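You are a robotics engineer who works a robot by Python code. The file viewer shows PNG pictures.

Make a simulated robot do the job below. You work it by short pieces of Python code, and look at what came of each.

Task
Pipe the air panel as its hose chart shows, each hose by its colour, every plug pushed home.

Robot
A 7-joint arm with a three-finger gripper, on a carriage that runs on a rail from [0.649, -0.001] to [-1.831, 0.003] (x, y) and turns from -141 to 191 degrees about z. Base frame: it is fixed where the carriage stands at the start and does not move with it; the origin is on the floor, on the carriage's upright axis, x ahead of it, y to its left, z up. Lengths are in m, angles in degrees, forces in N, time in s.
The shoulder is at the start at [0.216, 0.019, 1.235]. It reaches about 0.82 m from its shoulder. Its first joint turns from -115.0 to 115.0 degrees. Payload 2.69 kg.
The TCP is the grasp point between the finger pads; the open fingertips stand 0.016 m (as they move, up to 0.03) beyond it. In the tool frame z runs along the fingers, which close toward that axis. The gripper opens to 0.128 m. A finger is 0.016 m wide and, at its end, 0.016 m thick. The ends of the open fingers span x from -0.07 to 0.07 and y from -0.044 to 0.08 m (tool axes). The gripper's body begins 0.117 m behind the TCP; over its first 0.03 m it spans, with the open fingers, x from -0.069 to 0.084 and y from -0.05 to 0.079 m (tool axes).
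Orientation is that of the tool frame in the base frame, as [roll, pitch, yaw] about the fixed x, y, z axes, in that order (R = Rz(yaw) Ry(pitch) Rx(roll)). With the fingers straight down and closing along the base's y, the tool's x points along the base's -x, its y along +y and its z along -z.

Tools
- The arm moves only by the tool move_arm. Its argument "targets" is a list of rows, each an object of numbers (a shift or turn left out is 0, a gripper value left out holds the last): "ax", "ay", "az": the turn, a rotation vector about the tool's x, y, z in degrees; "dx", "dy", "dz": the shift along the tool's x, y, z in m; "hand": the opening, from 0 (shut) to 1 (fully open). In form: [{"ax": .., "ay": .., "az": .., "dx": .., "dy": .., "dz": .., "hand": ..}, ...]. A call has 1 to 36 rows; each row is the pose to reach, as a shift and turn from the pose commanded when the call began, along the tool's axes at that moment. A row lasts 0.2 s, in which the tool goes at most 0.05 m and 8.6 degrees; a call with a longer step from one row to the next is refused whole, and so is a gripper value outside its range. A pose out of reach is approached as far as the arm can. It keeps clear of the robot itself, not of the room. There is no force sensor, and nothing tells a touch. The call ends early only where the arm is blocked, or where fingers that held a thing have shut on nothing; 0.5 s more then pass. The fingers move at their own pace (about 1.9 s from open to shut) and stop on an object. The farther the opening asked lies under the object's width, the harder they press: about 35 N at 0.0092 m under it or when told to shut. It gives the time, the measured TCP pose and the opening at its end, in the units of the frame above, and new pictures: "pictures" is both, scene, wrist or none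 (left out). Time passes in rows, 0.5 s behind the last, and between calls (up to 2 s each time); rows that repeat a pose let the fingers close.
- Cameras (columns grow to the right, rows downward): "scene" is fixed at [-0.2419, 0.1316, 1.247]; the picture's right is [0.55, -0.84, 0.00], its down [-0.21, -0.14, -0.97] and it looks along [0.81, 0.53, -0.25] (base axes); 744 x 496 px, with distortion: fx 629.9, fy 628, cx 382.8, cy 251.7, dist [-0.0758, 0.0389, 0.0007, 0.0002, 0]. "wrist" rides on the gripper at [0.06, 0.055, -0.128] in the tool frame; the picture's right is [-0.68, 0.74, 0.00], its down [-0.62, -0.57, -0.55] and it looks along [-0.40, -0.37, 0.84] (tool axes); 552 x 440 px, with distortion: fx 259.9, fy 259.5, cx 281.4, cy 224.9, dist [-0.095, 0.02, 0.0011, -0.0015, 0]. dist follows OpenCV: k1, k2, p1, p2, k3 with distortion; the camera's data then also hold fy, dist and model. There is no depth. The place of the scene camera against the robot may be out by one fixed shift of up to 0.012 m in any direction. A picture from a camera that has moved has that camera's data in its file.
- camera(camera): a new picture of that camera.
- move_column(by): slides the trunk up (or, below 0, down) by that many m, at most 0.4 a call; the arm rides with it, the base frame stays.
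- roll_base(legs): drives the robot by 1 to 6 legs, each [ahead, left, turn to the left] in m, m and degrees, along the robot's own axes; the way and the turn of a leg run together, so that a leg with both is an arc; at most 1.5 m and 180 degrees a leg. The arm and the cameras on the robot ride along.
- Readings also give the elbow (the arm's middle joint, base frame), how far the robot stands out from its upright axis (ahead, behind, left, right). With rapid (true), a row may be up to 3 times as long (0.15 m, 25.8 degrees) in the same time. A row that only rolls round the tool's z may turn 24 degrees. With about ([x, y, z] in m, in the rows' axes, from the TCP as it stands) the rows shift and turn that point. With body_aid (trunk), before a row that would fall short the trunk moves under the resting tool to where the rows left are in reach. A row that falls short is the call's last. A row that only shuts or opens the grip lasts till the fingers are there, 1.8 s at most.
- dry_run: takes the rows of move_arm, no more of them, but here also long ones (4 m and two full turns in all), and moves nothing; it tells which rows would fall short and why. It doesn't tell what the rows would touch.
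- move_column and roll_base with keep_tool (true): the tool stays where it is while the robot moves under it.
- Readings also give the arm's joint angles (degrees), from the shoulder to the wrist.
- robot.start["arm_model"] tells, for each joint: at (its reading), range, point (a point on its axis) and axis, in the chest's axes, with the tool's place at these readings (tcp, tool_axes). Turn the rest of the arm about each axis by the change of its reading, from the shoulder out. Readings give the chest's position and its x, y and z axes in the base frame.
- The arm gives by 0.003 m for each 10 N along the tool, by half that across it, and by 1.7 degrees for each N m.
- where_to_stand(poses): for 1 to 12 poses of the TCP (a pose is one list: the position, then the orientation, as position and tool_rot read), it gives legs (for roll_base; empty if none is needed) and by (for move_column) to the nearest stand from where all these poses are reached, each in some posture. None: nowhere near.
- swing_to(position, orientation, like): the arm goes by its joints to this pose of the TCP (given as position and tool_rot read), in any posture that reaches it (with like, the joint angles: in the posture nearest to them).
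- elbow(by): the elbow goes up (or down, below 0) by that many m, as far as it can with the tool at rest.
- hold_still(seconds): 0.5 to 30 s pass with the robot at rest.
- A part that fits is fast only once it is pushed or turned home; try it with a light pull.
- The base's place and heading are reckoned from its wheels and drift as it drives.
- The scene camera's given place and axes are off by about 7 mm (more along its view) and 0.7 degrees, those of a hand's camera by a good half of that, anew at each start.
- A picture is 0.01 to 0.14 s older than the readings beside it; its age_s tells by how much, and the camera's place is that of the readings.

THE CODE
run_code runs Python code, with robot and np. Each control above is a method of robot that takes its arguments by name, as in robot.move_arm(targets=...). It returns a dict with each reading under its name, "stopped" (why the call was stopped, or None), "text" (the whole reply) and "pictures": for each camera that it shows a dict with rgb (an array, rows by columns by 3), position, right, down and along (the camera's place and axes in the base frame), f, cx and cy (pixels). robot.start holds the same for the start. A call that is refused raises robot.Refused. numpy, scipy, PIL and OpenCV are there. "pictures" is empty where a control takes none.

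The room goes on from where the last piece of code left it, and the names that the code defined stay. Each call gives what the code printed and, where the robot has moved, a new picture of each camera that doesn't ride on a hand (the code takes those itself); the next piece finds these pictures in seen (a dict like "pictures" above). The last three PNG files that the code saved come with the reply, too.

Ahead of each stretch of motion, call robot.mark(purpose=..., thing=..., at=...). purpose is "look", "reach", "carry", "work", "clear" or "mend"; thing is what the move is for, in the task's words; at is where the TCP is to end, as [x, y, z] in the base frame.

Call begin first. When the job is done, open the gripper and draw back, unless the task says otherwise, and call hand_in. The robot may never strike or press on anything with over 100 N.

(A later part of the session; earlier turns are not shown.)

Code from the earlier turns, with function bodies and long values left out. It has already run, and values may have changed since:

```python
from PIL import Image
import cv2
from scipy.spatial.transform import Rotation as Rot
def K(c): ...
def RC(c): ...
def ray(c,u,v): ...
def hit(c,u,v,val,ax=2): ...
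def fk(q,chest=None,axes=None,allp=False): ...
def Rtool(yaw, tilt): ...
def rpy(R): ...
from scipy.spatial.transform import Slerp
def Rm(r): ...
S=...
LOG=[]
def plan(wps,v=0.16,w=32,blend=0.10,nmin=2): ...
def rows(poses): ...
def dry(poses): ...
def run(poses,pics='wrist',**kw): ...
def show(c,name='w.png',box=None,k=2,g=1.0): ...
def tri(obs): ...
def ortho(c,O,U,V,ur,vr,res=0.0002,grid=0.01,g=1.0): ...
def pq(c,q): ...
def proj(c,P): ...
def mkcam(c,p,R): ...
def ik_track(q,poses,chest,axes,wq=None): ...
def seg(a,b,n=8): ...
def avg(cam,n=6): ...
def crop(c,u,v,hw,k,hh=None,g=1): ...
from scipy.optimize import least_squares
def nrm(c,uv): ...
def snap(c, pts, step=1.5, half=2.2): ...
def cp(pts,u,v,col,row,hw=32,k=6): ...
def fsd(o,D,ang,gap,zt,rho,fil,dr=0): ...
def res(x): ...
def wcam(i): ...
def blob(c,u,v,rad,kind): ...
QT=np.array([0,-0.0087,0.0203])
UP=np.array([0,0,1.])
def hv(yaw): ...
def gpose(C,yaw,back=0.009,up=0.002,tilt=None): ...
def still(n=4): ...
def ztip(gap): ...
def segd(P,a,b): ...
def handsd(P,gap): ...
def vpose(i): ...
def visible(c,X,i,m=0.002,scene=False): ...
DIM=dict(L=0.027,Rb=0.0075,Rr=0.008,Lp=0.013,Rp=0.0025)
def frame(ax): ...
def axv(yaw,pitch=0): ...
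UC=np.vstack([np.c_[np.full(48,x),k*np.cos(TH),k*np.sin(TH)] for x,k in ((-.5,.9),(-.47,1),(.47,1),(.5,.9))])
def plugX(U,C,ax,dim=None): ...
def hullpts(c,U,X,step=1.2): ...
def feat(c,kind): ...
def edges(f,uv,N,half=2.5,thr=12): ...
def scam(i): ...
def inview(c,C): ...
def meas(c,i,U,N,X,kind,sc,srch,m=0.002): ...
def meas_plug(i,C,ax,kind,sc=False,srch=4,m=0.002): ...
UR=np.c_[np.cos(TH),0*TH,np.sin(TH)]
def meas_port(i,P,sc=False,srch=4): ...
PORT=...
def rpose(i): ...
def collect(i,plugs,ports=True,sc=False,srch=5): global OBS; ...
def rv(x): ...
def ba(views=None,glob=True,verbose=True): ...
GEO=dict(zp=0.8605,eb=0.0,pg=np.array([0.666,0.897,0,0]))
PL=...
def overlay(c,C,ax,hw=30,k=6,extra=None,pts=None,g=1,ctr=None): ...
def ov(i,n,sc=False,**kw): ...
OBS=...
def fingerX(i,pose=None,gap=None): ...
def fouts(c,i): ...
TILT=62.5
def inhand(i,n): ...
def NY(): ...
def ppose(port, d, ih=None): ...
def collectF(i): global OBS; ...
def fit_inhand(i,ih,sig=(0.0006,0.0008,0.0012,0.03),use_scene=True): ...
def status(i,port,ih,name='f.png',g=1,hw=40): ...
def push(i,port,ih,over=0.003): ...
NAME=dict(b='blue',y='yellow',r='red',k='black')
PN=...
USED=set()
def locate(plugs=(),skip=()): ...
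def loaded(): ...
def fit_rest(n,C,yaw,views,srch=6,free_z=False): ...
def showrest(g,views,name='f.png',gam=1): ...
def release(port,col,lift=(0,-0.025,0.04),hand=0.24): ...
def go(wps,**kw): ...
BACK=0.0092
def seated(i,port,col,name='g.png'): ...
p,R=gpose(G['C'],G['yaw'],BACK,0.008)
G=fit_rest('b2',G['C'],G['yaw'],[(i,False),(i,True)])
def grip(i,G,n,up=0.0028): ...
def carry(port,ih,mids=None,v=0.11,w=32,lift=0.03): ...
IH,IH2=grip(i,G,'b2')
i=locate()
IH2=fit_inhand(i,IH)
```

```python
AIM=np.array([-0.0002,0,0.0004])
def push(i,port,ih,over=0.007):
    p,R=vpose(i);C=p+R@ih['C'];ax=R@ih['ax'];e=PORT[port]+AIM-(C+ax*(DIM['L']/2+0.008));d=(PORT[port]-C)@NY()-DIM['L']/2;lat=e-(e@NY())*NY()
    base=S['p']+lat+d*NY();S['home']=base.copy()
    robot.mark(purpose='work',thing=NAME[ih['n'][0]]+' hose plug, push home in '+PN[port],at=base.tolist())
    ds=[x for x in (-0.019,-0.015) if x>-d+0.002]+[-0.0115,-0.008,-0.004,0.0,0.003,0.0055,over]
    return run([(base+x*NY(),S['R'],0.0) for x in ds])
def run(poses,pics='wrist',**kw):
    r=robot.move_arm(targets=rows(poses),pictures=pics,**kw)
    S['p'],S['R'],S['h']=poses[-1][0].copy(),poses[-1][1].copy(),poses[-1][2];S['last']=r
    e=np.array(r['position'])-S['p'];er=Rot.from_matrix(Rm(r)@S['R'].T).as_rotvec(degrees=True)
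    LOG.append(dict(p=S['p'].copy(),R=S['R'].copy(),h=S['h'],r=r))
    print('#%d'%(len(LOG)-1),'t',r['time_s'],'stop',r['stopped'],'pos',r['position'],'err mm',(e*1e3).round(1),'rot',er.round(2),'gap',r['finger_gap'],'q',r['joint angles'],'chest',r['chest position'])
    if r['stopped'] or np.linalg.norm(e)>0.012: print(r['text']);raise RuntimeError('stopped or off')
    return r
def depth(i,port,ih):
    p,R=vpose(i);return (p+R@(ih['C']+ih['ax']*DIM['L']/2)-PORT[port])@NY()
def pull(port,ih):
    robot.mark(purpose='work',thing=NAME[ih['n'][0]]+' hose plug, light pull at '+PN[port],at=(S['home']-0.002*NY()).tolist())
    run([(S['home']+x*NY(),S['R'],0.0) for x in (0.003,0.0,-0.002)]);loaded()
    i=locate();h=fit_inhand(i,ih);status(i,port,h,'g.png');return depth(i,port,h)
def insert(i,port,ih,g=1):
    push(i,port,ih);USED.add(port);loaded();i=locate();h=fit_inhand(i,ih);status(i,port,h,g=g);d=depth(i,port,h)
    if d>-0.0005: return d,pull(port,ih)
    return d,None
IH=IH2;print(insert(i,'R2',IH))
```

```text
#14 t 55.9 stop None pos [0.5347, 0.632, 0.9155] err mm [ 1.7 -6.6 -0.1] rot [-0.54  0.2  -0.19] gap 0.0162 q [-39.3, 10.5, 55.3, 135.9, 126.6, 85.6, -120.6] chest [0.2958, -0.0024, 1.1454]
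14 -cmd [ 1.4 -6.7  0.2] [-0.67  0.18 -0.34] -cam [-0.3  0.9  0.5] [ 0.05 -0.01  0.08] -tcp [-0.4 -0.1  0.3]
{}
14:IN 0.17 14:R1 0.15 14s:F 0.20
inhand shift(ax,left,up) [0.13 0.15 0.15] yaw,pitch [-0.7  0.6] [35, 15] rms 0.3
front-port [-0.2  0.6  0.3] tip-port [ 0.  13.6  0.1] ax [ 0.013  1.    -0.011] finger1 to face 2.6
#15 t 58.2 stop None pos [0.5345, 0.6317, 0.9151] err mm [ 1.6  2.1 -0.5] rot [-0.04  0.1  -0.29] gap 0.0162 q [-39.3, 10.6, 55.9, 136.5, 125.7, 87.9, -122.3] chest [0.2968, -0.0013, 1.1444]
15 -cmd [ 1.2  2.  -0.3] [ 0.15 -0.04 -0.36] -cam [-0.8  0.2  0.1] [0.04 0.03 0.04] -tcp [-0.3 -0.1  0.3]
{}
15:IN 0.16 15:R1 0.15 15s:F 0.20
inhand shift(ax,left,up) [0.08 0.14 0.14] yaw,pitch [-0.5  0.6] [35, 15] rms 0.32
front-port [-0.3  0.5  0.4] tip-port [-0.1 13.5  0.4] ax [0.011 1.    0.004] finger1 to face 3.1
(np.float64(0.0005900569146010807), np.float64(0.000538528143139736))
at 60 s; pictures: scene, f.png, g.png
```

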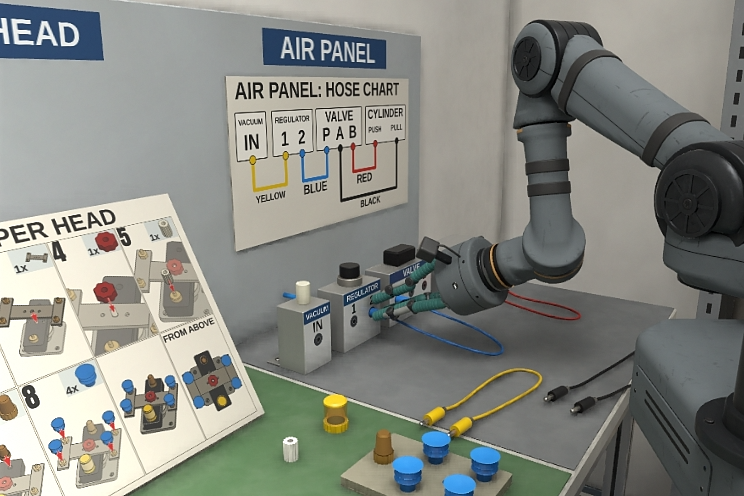

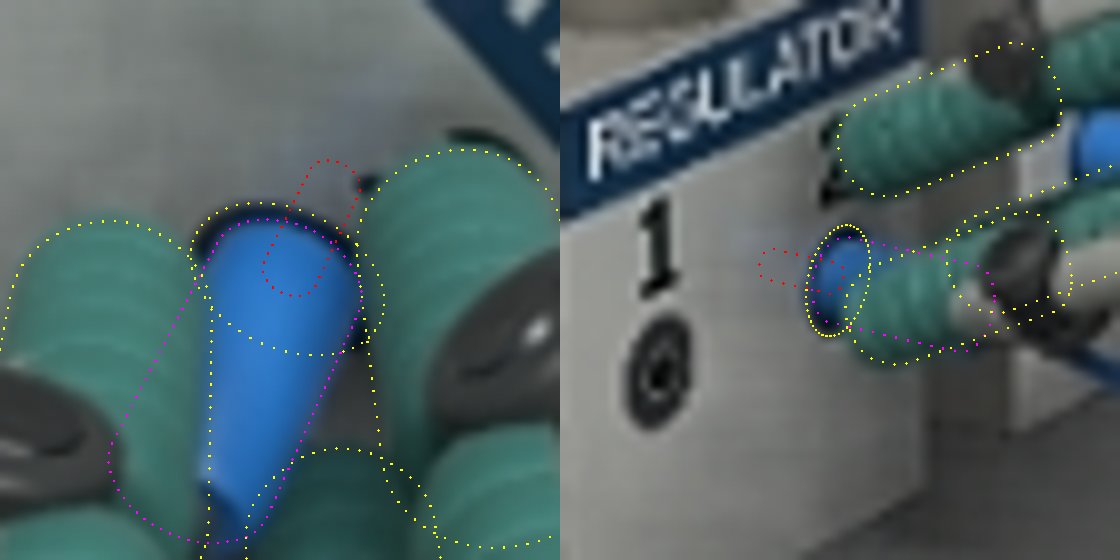

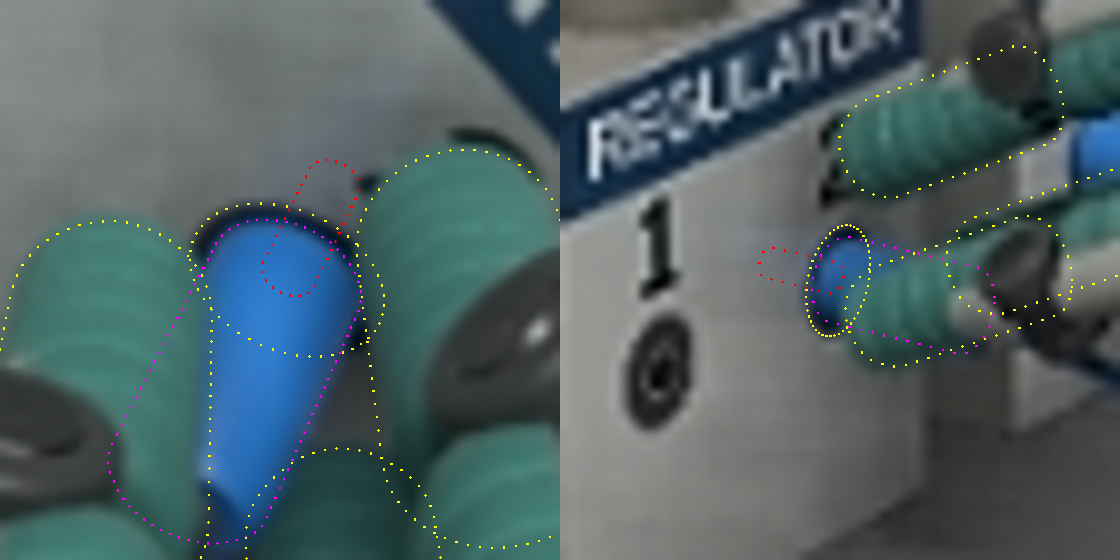

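```python
ba(verbose=1)
G=fit_rest('y1',PL['y1']['C'],PL['y1']['yaw'],[(15,True)]);G=PL['y1']
def seq(items):
    out=[]
    for it in items:
        if it in PORT: out+=[(*ppose(it,0.037),0.2),(*ppose(it,-0.007),0.2),(ppose(it,0.025)[0]+0.04*UP,ppose(it,0)[1],0.2)]
        else:
            g=PL[it];out+=[(*gpose(g['C'],g['yaw'],BACK,u),0.2) for u in (0.04,0.002,0.035)]
    return out
dry([(S['p']+[0,-0.025,0.04],S['R'],0.2)]+seq(['y1','R1','y2','IN']))
```

```text
he [ 1.6635 -6.8949  3.8658] [ 0.0216 -0.1625 -0.2476] sc [ 1.8824  1.6208 -5.8342] [-0.1184  0.3074  0.4895] 
dim [ 26.4387   6.92     9.0072 857.0881  -2.777    0.3658  -2.9367] pg [ 0.6685  0.8951 -0.0024  0.0008] {'IN': 0.4014, 'R1': 0.487, 'R2': 0.5349, 'P': 0.6109, 'A': 0.6558, 'B': 0.7009, 'PUSH': 0.7861, 'PULL': 0.8765}
10 -cmd [ 0.2 -0.3 -0.7] [ 0.02  0.23 -0.17] -cam [-0.9  0.3  1.3] [-0.05 -0.11  0.07] -tcp [ 0.3 -0.6  0.9]
11 -cmd [ 0.3 -0.  -1.7] [ 0.21  0.15 -0.24] -cam [ 0.2 -0.  -0.4] [ 0.02  0.03 -0.09] -tcp [ 0.4 -0.5  0.2]
12 -cmd [ 0.1  0.  -1.1] [ 0.11  0.17 -0.34] -cam [ 0.  -0.6 -0.6] [-0.01  0.04 -0.02] -tcp [-1.   0.5 -1. ]
13 -cmd [ 1.6 -0.2  0.2] [-0.06  0.04 -0.27] -cam [-0.9  1.  -0.3] [-0.01 -0.06  0.07] -tcp [0.1 0.4 0.8]
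14 -cmd [ 1.5 -6.6  0. ] [-0.73  0.16 -0.39] -cam [-0.2  1.   0.4] [-0.   -0.03  0.04] -tcp [-0.2  0.1  0.2]
15 -cmd [ 1.4  2.2 -0.4] [ 0.09 -0.06 -0.41] -cam [-0.6  0.4 -0. ] [-0.02  0.01 -0.  ] -tcp [-0.2  0.1  0.1]
{'b1': ([0.523, 0.5018], 182.8), 'b2': ([0.5246, 0.462], 182.8), 'k1': ([0.4995, 0.3521], 162.2), 'k2': ([0.4879, 0.3133], 161.1), 'y1': ([0.3612, 0.4587], 173.1), 'y2': ([0.3562, 0.4192], 173.1)}
15:IN 0.09 15:R1 0.10 15s:F 0.12
y1 C [0.3616 0.4587 0.8571] yaw 173.4 pitch -0.0 moved [0.4 0.1] rms 0.27 [47]
every row is in reach
at 62 s; pictures: scene
```

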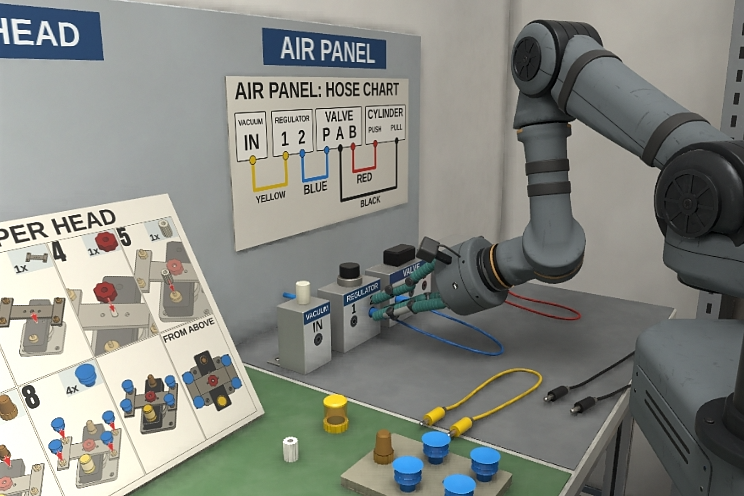

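```python
def reach(G,thing,mids=None,up=0.008,v=0.14,w=34,hand=0.2,hi=0.035):
    p,R=gpose(G['C'],G['yaw'],BACK,up);robot.mark(purpose='reach',thing=thing,at=gpose(G['C'],G['yaw'],BACK,0.0028)[0].tolist())
    sl=Slerp([0,1],Rot.from_matrix([S['R'],R]));Rs=lambda t:sl(t).as_matrix()
    pre=p+hi*UP+0.02*(S['p']-p)*[1,1,0]
    if mids is None: mids=[((S['p']+pre)/2+0.012*UP,Rs(0.5))]
    return go(mids+[(pre,Rs(0.98),hand),(p,R,hand)],v=v,w=w)
r=release('R2','b');i=locate();seated(i,'R2','b')
r=reach(G,'yellow hose plug')
i=locate(['y1','y2']);G=fit_rest('y1',G['C'],G['yaw'],[(i,False),(i,True)]);showrest(G,[(i,False),(i,True)]);show(wcam(i))
```

```text
#16 t 63.3 stop None pos [0.5334, 0.6072, 0.9556] err mm [ 0.5  0.6 -0. ] rot [-0.04  0.   -0.39] gap 0.03 q [-37.8, 11.6, 46.6, 145.1, 123.8, 86.9, -122.0] chest [0.2968, -0.0016, 1.1444]
16 -cmd [ 1.4  0.  -0.6] [-0.03 -0.02 -0.41] -cam [0.4 0.1 0.3] [ 0.01 -0.05  0.03] -tcp [ 1.  -0.5 -0.6]
{}
16:IN 0.06 16:R1 0.10 16s:F 0.11
#17 t 67.0 stop None pos [0.3839, 0.4574, 0.8815] err mm [-0.3  1.5 -0.7] rot [-0.26  0.33  0.16] gap 0.0275 q [-19.5, -7.8, 64.4, 109.7, 39.4, 77.4, -105.7] chest [0.2967, -0.0015, 1.1444]
17 -cmd [ 0.5  0.5 -0.5] [-0.14  0.29 -0.1 ] -cam [ 0.4 -0.6 -0.2] [ 0.12 -0.07  0.08] -tcp [ 0.8 -1.   0.2]
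{'y1': ([0.3611, 0.4585], 173.3), 'y2': ([0.3561, 0.4195], 173.0)}
17:y1 0.31 17:y2 0.25 17s:F 0.31
y1 C [0.3611 0.4584 0.8571] yaw 172.9 pitch 0.0 moved [ 0.  -0.1] rms 0.32 [54, 39]
at 67 s; pictures: scene, g.png, f.png, w.png
```

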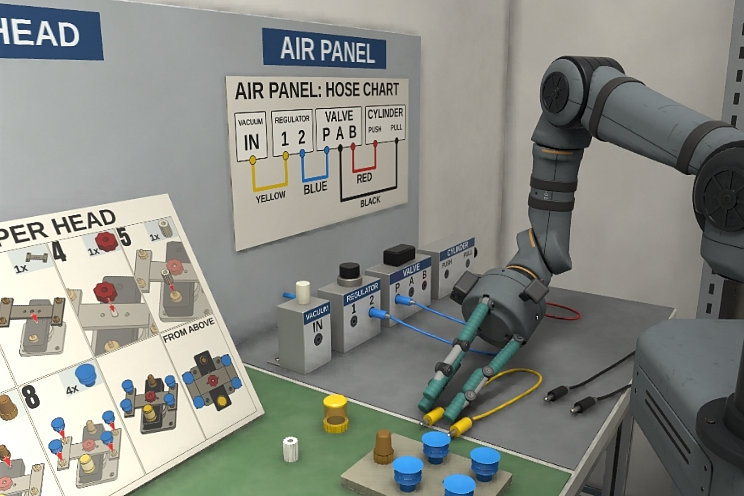

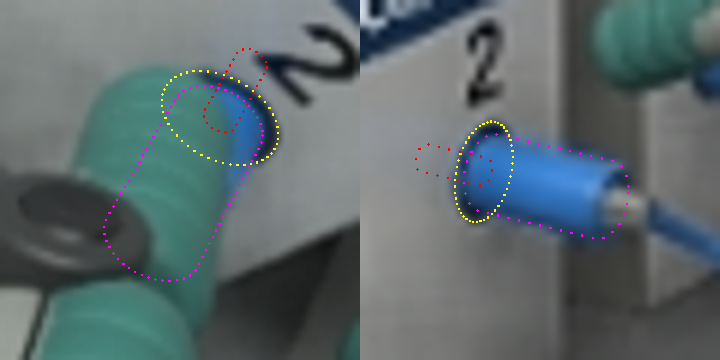

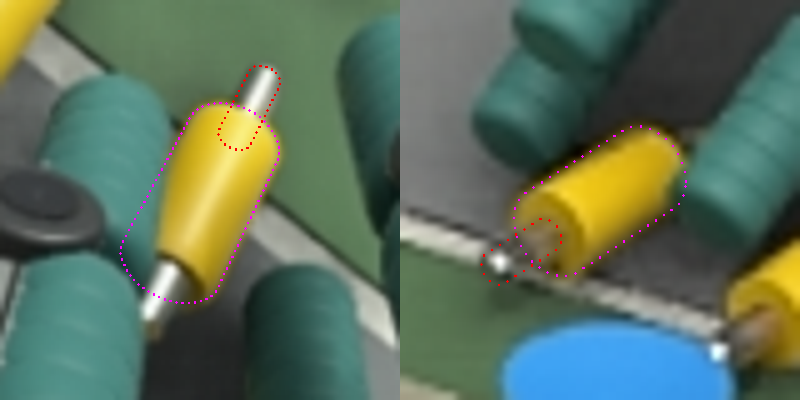

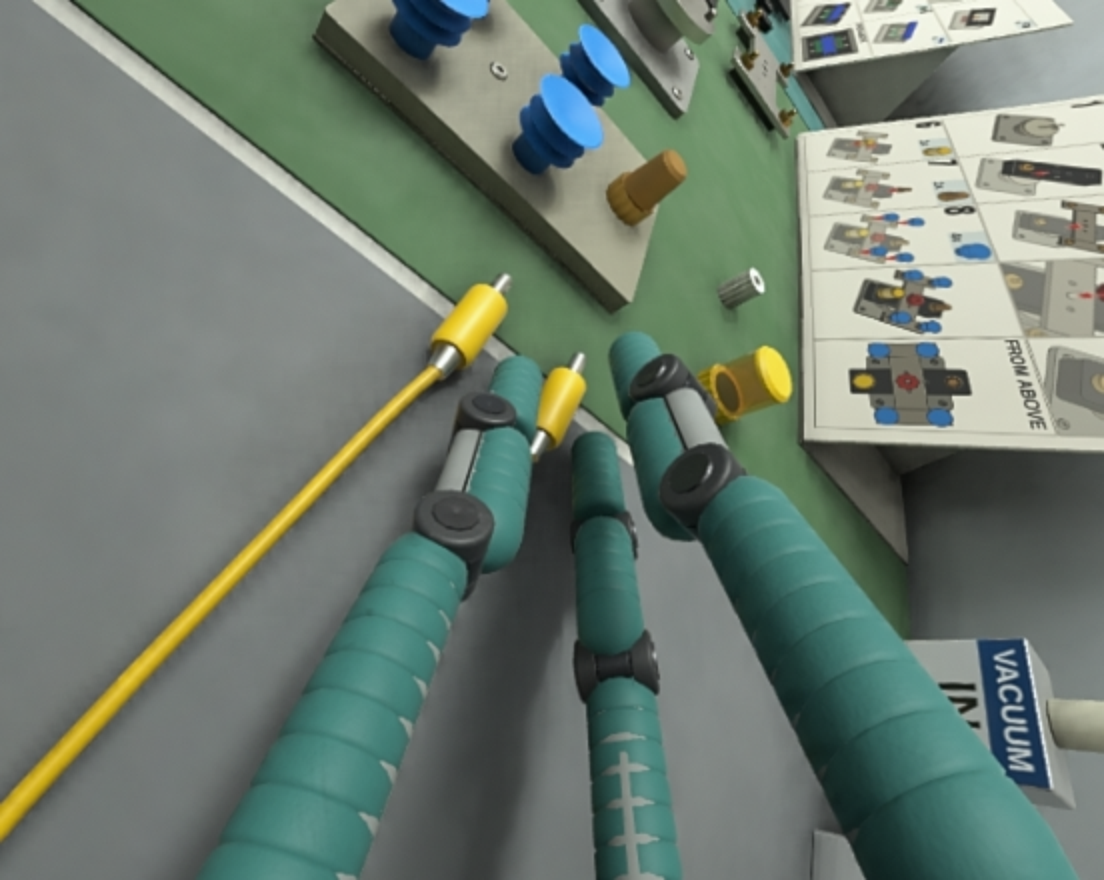

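```python
IH,IH2=grip(i,G,'y1')
assert 0.012<S['last']['finger_gap']<0.02
r=carry('R1',IH2);i=locate();IH2=fit_inhand(i,IH);status(i,'R1',IH2)
```

```text
off [ 0.4  0.5 -0.4] step [-0.5 -0.9 -4.8]
#18 t 67.8 stop None pos [0.3828, 0.4556, 0.8788] err mm [-0.9  0.6  1.4] rot [ 0.14  0.29 -0.19] gap 0.0164 q [-19.5, -7.6, 64.8, 110.2, 40.4, 76.8, -106.7] chest [0.2951, -0.0009, 1.1464]
no wrist features
no wrist features
18 -cmd [-0.3  1.1  1.6] [ 0.1   0.33 -0.34] -cam [ 0.4  0.4 -0.1] [ 0.02  0.   -0.01] -tcp [0.6 0.5 0.2]
{}
18s:F 0.22
{'C': array([ 0.0006, -0.0093,  0.0299]), 'ax': array([0.0059, 0.4566, 0.8897]), 'n': 'y1'} gap 0.0164
inhand shift(ax,left,up) [ 0.58 -0.4   0.34] yaw,pitch [-1.  -0.2] [38, 33] rms 0.57
#19 t 73.1 stop None pos [0.4884, 0.6115, 0.9168] err mm [ 1.6  0.9 -0.3] rot [-0.04  0.2  -0.19] gap 0.0157 q [-43.3, 10.8, 56.7, 144.9, 124.5, 99.0, -130.2] chest [0.2966, -0.0012, 1.1444]
19 -cmd [ 1.3  0.4 -0.2] [ 0.05  0.2  -0.2 ] -cam [ 0.2  1.4 -0.6] [ 0.01  0.04 -0.08] -tcp [-0.2 -0.5  0.1]
{}
19:IN 0.08 19:R1 0.07 19s:F 0.12
inhand shift(ax,left,up) [ 0.93 -0.5   0.12] yaw,pitch [-0.7 -0.4] [37, 13] rms 0.42
front-port [  0.9 -21.2   0.2] tip-port [ 1.  -8.2  0.1] ax [ 0.001  1.    -0.002] finger1 to face 23.7
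at 75 s; pictures: scene, f.png
```

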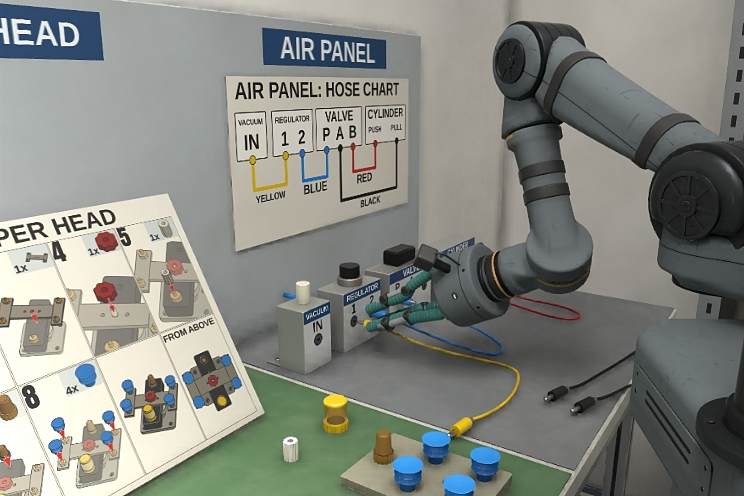

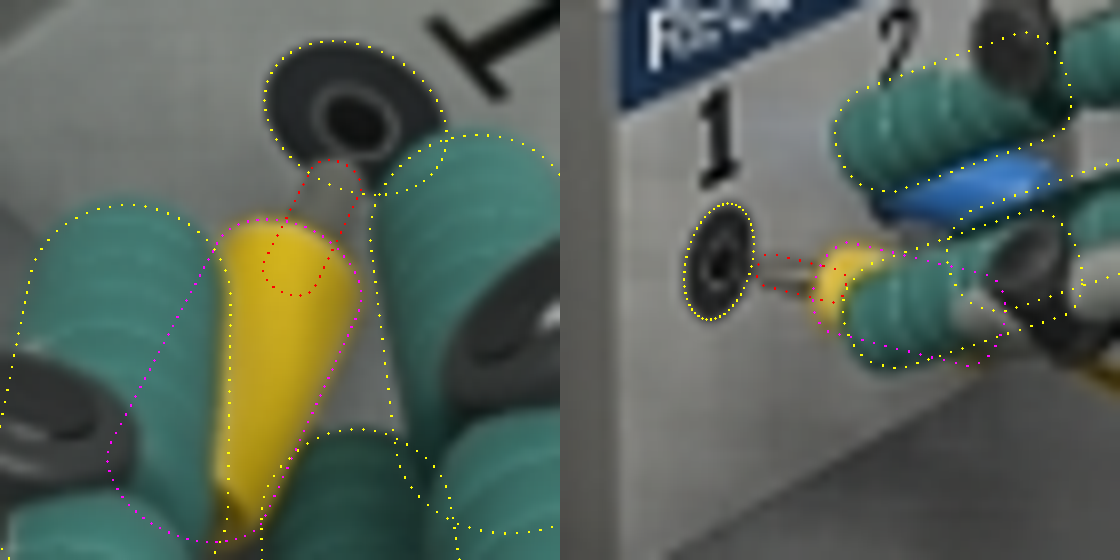

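```python
IH=IH2;print(insert(i,'R1',IH));i=len(LOG)-1
G=fit_rest('y2',PL['y2']['C'],PL['y2']['yaw'],[(i,True),(i-1,True)]);fit_rest('y2',PL['y2']['C'],PL['y2']['yaw'],[(15,True)]);showrest(G,[(15,True),(i,True)],'h.png')
```

```text
#20 t 76.7 stop None pos [0.4869, 0.6321, 0.9162] err mm [ 1.2 -6.7 -1.1] rot [-0.54  0.4  -0.19] gap 0.0157 q [-44.6, 10.0, 55.2, 140.2, 129.3, 91.2, -123.5] chest [0.2961, -0.0022, 1.1454]
20 -cmd [ 1.4 -6.  -0.2] [-0.52  0.3  -0.26] -cam [-0.4  0.3 -0.1] [-0.01 -0.03  0.01] -tcp [0.2 0.8 0.9]
{}
20:IN 0.07 20s:F 0.18
inhand shift(ax,left,up) [ 0.3  -0.06  0.09] yaw,pitch [-0.1  0.1] [38, 13] rms 0.44
front-port [-0.   0.7  0.1] tip-port [ 0.  13.7  0. ] ax [ 0.004  1.    -0.011] finger1 to face 1.8
#21 t 79.0 stop None pos [0.487, 0.6324, 0.9167] err mm [ 1.3  2.6 -0.6] rot [ 0.16  0.2  -0.19] gap 0.0157 q [-44.6, 10.2, 56.0, 140.8, 128.1, 94.0, -125.5] chest [0.2967, -0.0003, 1.1443]
21 -cmd [ 1.3  2.9 -0.8] [ 0.19  0.17 -0.23] -cam [-0.2  0.3  0.4] [-0.01 -0.03  0.01] -tcp [ 0.   0.4 -0.2]
{}
21:IN 0.06 21s:F 0.18
inhand shift(ax,left,up) [ 0.2  -0.05  0.14] yaw,pitch [0. 0.] [38, 13] rms 0.41
front-port [-0.1  0.8  0.1] tip-port [-0.1 13.8  0.1] ax [0.001 1.    0.001] finger1 to face 2.0
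(np.float64(0.0006977433745040366), np.float64(0.0007830971213276818))
y2 C [0.3568 0.4199 0.8571] yaw 172.6 pitch -0.0 moved [0.7 0.4] rms 0.27 [49, 49]
y2 C [0.3569 0.4201 0.8571] yaw 172.5 pitch -0.0 moved [0.7 0.7] rms 0.31 [49]
at 80 s; pictures: scene, f.png, g.png, h.png
```

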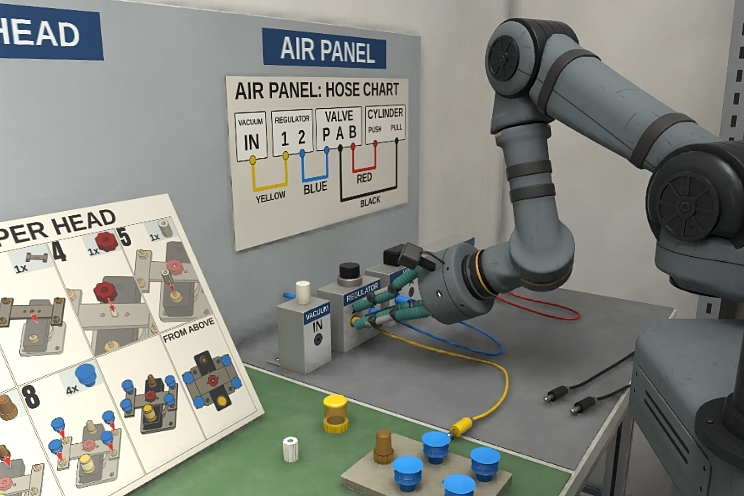

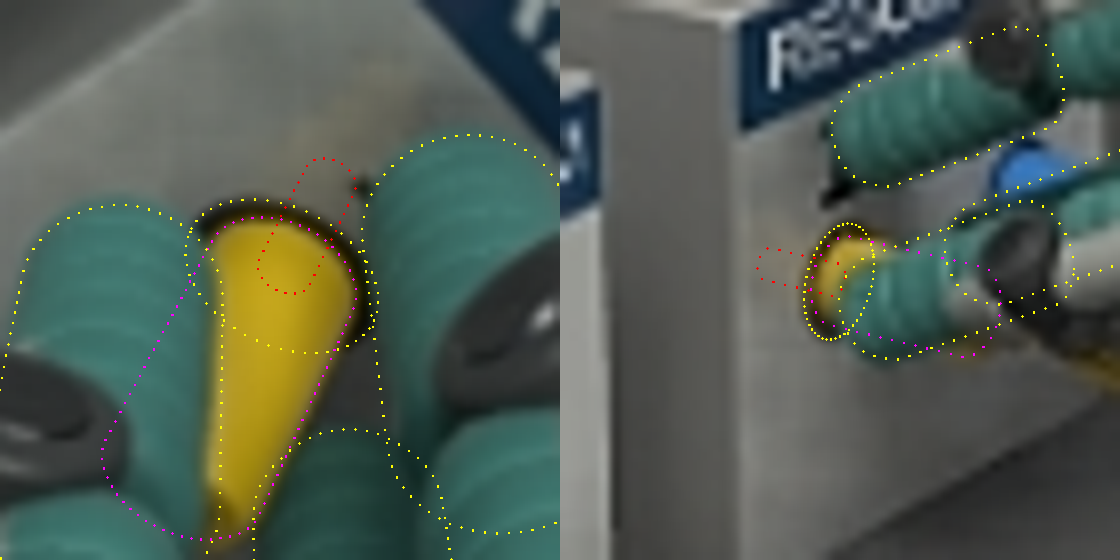

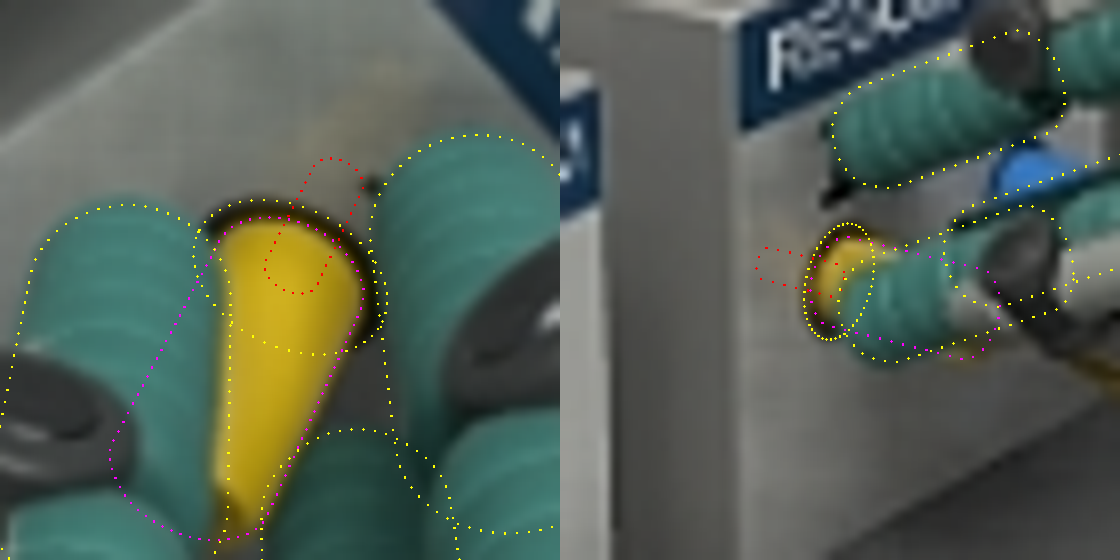

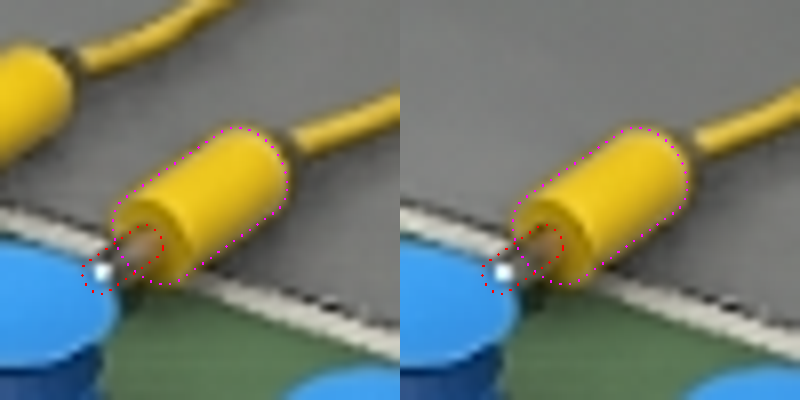

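```python
r=release('R1','y',lift=(0,-0.02,0.035));i=locate();seated(i,'R1','y')
G=PL['y2'];r=reach(G,'second yellow hose plug')
i=locate(['y2']);G=fit_rest('y2',G['C'],G['yaw'],[(i,False),(i,True)]);showrest(G,[(i,False),(i,True)])
```

```text
#22 t 82.5 stop None pos [0.4851, 0.6115, 0.9527] err mm [-0.6 -0.3  0.4] rot [ 0.26  0.2  -0.19] gap 0.0314 q [-51.9, 24.9, 48.0, 146.7, 122.7, 90.3, -124.8] chest [0.2956, -0.0008, 1.1449]
22 -cmd [-0.1 -0.3 -1.4] [ 0.2   0.2  -0.42] -cam [-0.7  1.3  0.3] [-0.03 -0.02  0.  ] -tcp [ 0.5  0.  -1.8]
{}
22:IN 0.06 22s:F 0.22
#23 t 86.7 stop None pos [0.3793, 0.4176, 0.8819] err mm [ 0.2  1.  -0.3] rot [ 0.22  0.17 -0.37] gap 0.0254 q [-33.9, 17.6, 62.7, 118.9, 33.7, 72.9, -111.7] chest [0.297, 0.0002, 1.1425]
23 -cmd [-0.3  0.9 -0.9] [ 0.15  0.3  -0.32] -cam [-0.1 -0.3 -2.1] [-0.01 -0.01 -0.01] -tcp [-0.4 -0.  -0.6]
{'y2': ([0.3561, 0.4195], 173.0)}
23:y2 0.19 23s:F 0.21
y2 C [0.3561 0.4195 0.8571] yaw 172.8 pitch 0.0 moved [-0.  0.] rms 0.31 [50, 41]
at 87 s; pictures: scene, g.png, f.png
```

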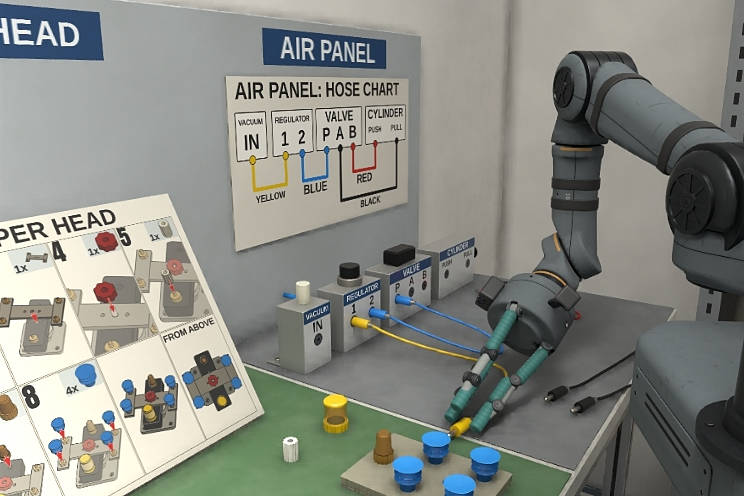

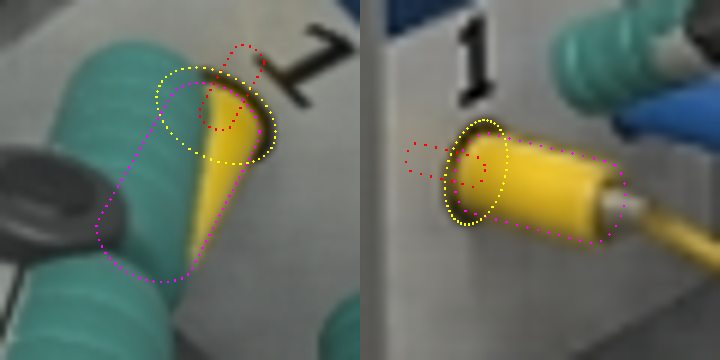

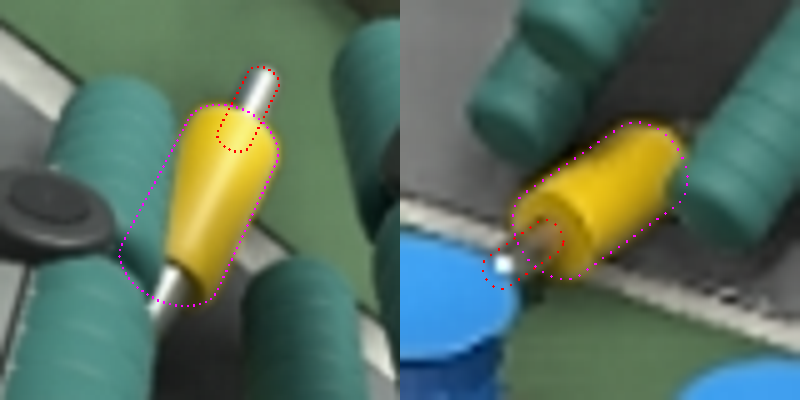

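```python
IH,IH2=grip(i,G,'y2',up=0.002)
assert 0.012<S['last']['finger_gap']<0.02
r=carry('IN',IH2);i=locate();IH2=fit_inhand(i,IH);status(i,'IN',IH2);show(wcam(i))
```

```text
off [-0.3  1.1 -0.8] step [ 0.3 -1.1 -5.2]
#24 t 87.6 stop None pos [0.3797, 0.4155, 0.8777] err mm [ 0.2 -0.   0.7] rot [ 0.18  0.58 -0.25] gap 0.0159 q [-33.7, 17.7, 63.8, 118.4, 33.8, 72.7, -112.2] chest [0.2969, 0.0, 1.1425]
no wrist features
no wrist features
24 -cmd [0.1 0.7 0.4] [ 0.2   0.46 -0.17] -cam [-1.1  0.  -0.3] [ 0.02  0.   -0.  ] -tcp [-0.2  0.7 -0.3]
{}
24s:F 0.29
{'C': array([-0.0002, -0.0073,  0.0303]), 'ax': array([0.003 , 0.4542, 0.8909]), 'n': 'y2'} gap 0.0159
inhand shift(ax,left,up) [ 0.66  0.15 -0.04] yaw,pitch [ 0.3 -0.4] [33, 32] rms 0.36
#25 t 93.0 stop None pos [0.4002, 0.6109, 0.9158] err mm [-0.5  1.5  0.1] rot [ 0.    0.2  -0.13] gap 0.0159 q [-91.8, 65.5, 56.1, 137.4, 123.1, 89.2, -123.6] chest [0.2956, -0.0008, 1.1444]
25 -cmd [1.4 1.4 0. ] [ 0.02  0.26 -0.24] -cam [ 0.8 -0.1 -0.6] [ 0.01 -0.02 -0.04] -tcp [ 1.9 -0.1 -0.1]
{}
25:IN 0.08 25s:F 0.14
inhand shift(ax,left,up) [0.57 0.21 0.09] yaw,pitch [ 0.5 -0.5] [34, 16] rms 0.42
front-port [  0.9 -20.7   0.7] tip-port [ 0.9 -7.7  0.7] ax [ 0.002  1.    -0.001] finger1 to face 24.2
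at 94 s; pictures: scene, f.png, w.png
```

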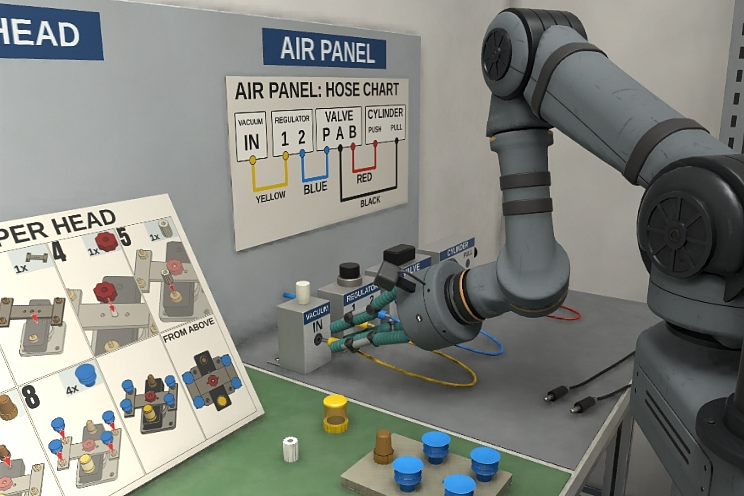

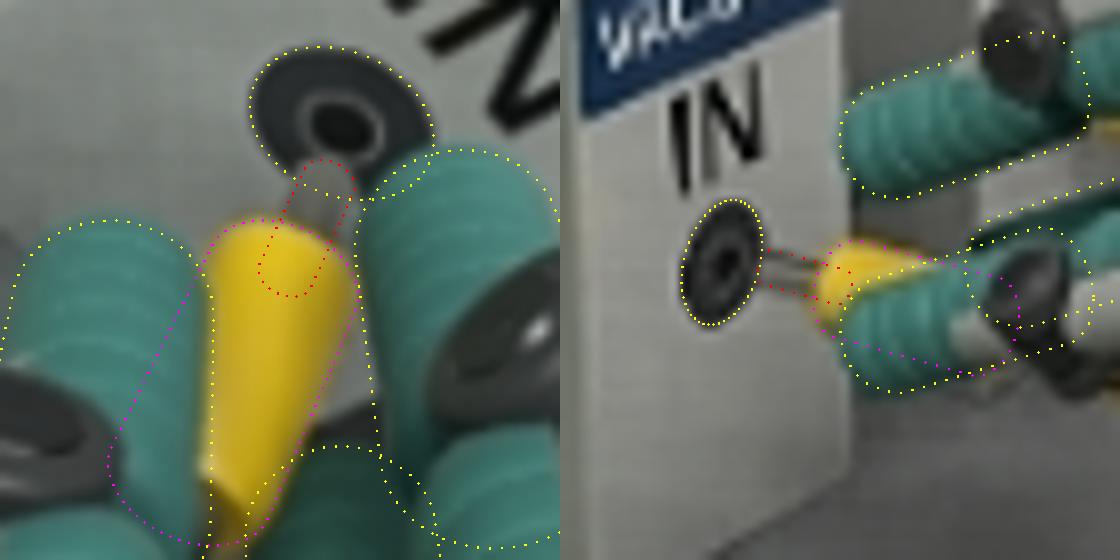

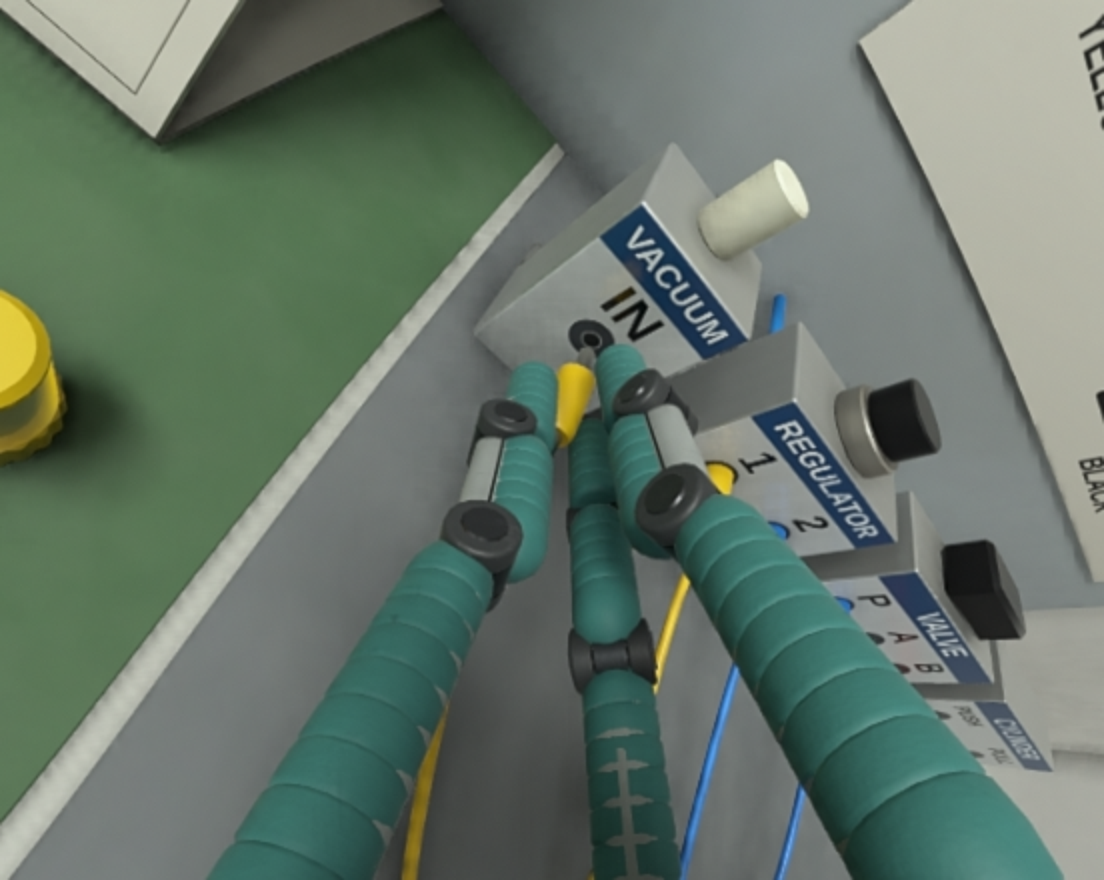

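```python
def ring_partial(i,port,ih):
    global OBS
    c=wcam(i);p,R=vpose(i);U,N=hullpts(c,UR,PORT[port]+UR*DIM['Rr'],0.8);X=PORT[port]+U*DIM['Rr'];uv=proj(c,X)
    H=cv2.convexHull(proj(c,plugX(UC,p+R@ih['C'],R@ih['ax'])).astype(np.float32))
    ok=visible(c,X,i,0.0012)&np.array([cv2.pointPolygonTest(H,(float(a),float(b)),True)<-0.8 for a,b in uv])
    E,g=edges(feat(c,'k'),uv,N,2.2,8);ok&=g
    OBS=[o for o in OBS if o[:3]!=(i,False,port)]
    if ok.sum()>6: OBS.append((i,False,port,U[ok],N[ok],E[ok]))
def locate_in(port,ih):
    loaded();c=still(3);i=len(LOG)-1
    for it in range(3):
        collect(i,[],[n for n in PORT if n not in USED]);collectF(i)
        if it: ring_partial(i,port,ih)
        ba([i],False,verbose=it==2)
    return i
def pull(port,ih,g=1):
    robot.mark(purpose='work',thing=NAME[ih['n'][0]]+' hose plug, light pull at '+PN[port],at=(S['home']-0.002*NY()).tolist())
    run([(S['home']+x*NY(),S['R'],0.0) for x in (0.003,0.0,-0.002)])
    i=locate_in(port,ih);h=fit_inhand(i,ih) if ih['n'][0]!='k' else ih;status(i,port,h,'g.png',g=g);return depth(i,port,h)
def insert(i,port,ih,g=1,over=0.007):
    push(i,port,ih,over);USED.add(port);i=locate_in(port,ih);h=fit_inhand(i,ih) if ih['n'][0]!='k' else ih;status(i,port,h,g=g);d=depth(i,port,h)
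    if d>-0.0002: return d,pull(port,ih,g)
    return d,None
IH=IH2;print(insert(i,'IN',IH));i=len(LOG)-1
for n,uv in dict(r1=(486,293),r2=(499,288)).items():
    C=hit(scam(3),*uv,GEO['zp']);print(C);PL[n]=fit_rest(n,C,80,[(1,True),(1,False),(2,False),(6,False),(7,False)])
Image.fromarray(np.hstack([ortho(c,[0,0,0.857],[1,0,0],[0,1,0],(0.76,0.94),(0.40,0.68),0.0004,0.02) for c in (wcam(2),wcam(7),scam(1))])).save('o.png')
```

```text
#26 t 96.6 stop None pos [0.4011, 0.6315, 0.915] err mm [ 1.5 -5.6 -0.3] rot [-0.39  0.4  -0.12] gap 0.0159 q [-90.1, 60.3, 55.7, 133.5, 127.7, 84.1, -118.7] chest [0.2952, -0.0022, 1.1447]
26 -cmd [ 1.8 -4.7 -0.4] [-0.43  0.36 -0.07] -cam [1.7 0.  0. ] [-0.   -0.02 -0.01] -tcp [ 0.3  1.  -0. ]
{}
26s:F 0.13 26:IN 0.16
inhand shift(ax,left,up) [0.03 0.09 0.25] yaw,pitch [-0.1  0.3] [33, 16] rms 0.54
front-port [0.  0.9 0.1] tip-port [ 0.  13.9  0. ] ax [ 0.001  1.    -0.004] finger1 to face 2.4
#27 t 98.8 stop None pos [0.401, 0.6312, 0.9146] err mm [ 1.4  3.  -0.7] rot [ 0.21  0.3  -0.03] gap 0.0159 q [-90.6, 61.4, 56.2, 133.9, 126.5, 86.1, -120.1] chest [0.2964, -0.0007, 1.1446]
27 -cmd [ 1.8  4.  -0.7] [ 0.24  0.24 -0.1 ] -cam [-0.4  1.9 -0.3] [ 0.   -0.01 -0.01] -tcp [0.4 1.  0. ]
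{}
27s:F 0.13 27:IN 0.07
inhand shift(ax,left,up) [0.2  0.02 0.12] yaw,pitch [-0.1  0. ] [33, 16] rms 0.51
front-port [ 0.1  1.  -0.1] tip-port [ 0.1 14.  -0. ] ax [0.002 1.    0.003] finger1 to face 2.8
(np.float64(0.0008659214610790586), np.float64(0.000950453541165227))
[0.8258 0.6019 0.8571]
r1 C [0.8267 0.6019 0.8571] yaw 76.0 pitch 0.0 moved [0.9 0.1] rms 0.51 [30, 21, 53]
[0.8684 0.5934 0.8571]
r2 C [0.8661 0.5931 0.8571] yaw 75.2 pitch -0.0 moved [-2.2 -0.3] rms 0.49 [32, 45]
at 100 s; pictures: scene, f.png, g.png, o.png
```

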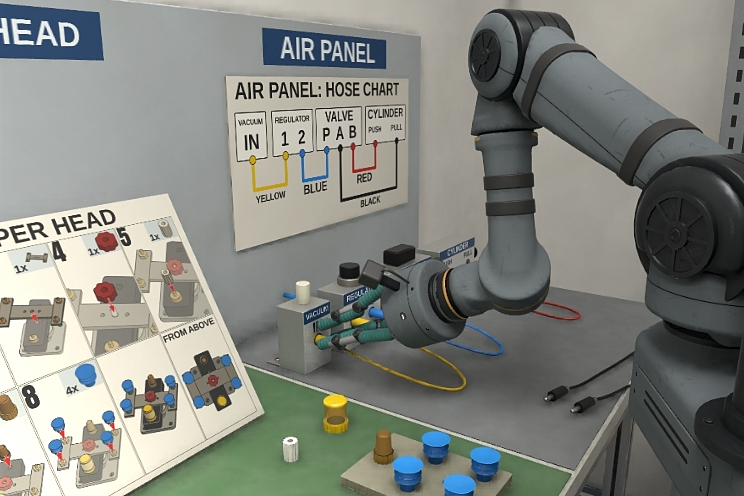

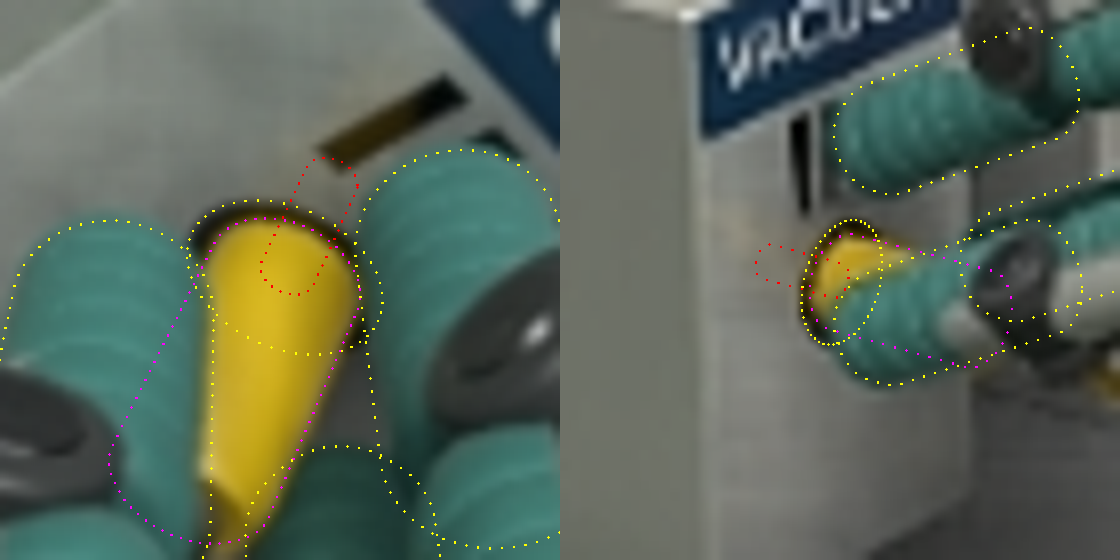

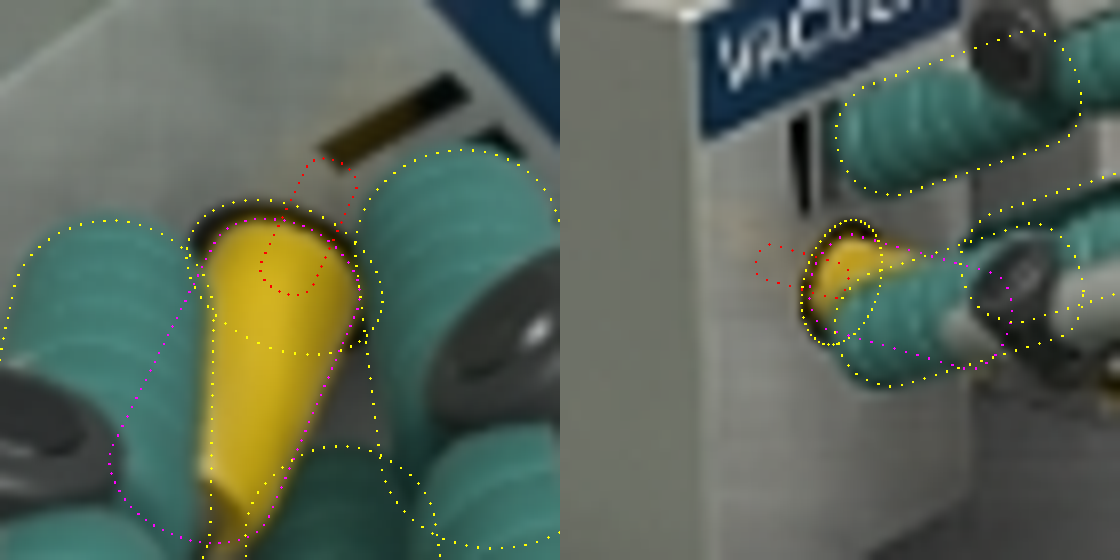

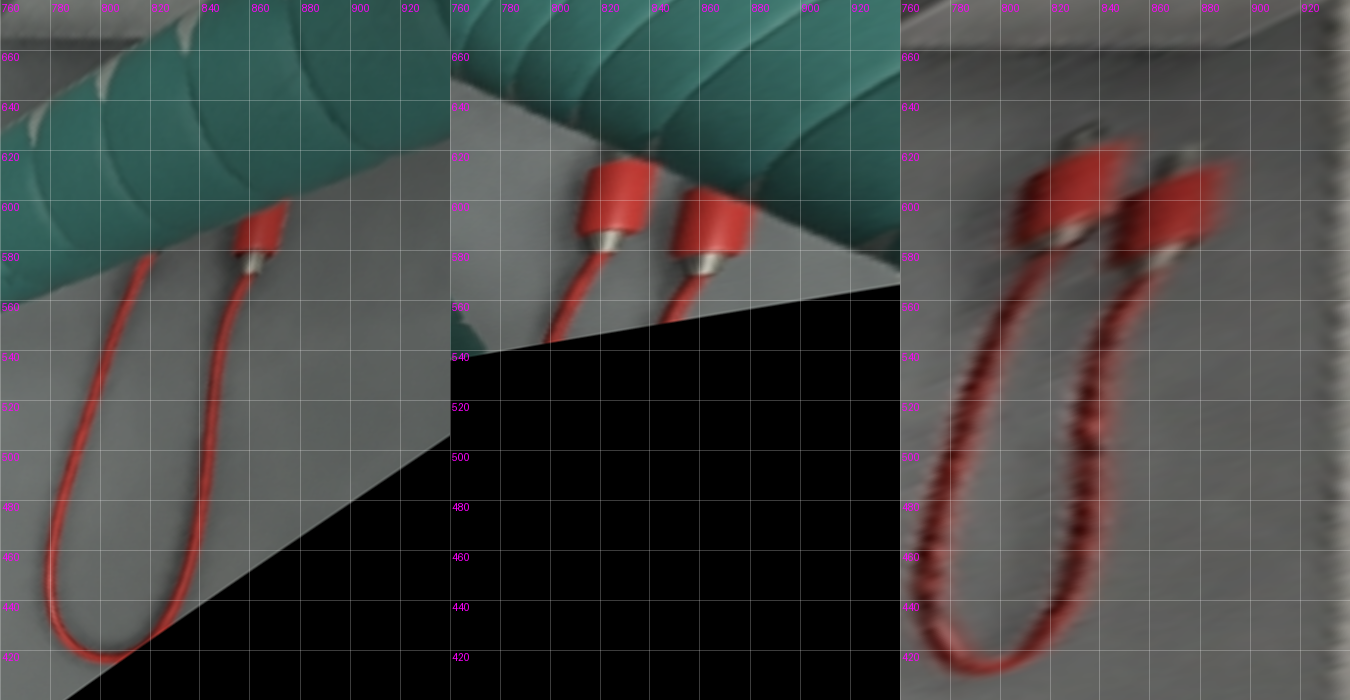

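```python
st=[(S['home']+[0,-0.02,0.04],S['R'],0.2),(np.array([0.6,0.60,0.965]),Rtool(83,TILT),0.2)]
dry(st+seq(['r1','B','r2','PUSH']))
dry(st+seq(['r1','PUSH','k1','PULL','k2','A']))
```

```text
every row is in reach
every row is in reach
at 103 s; pictures: scene
```

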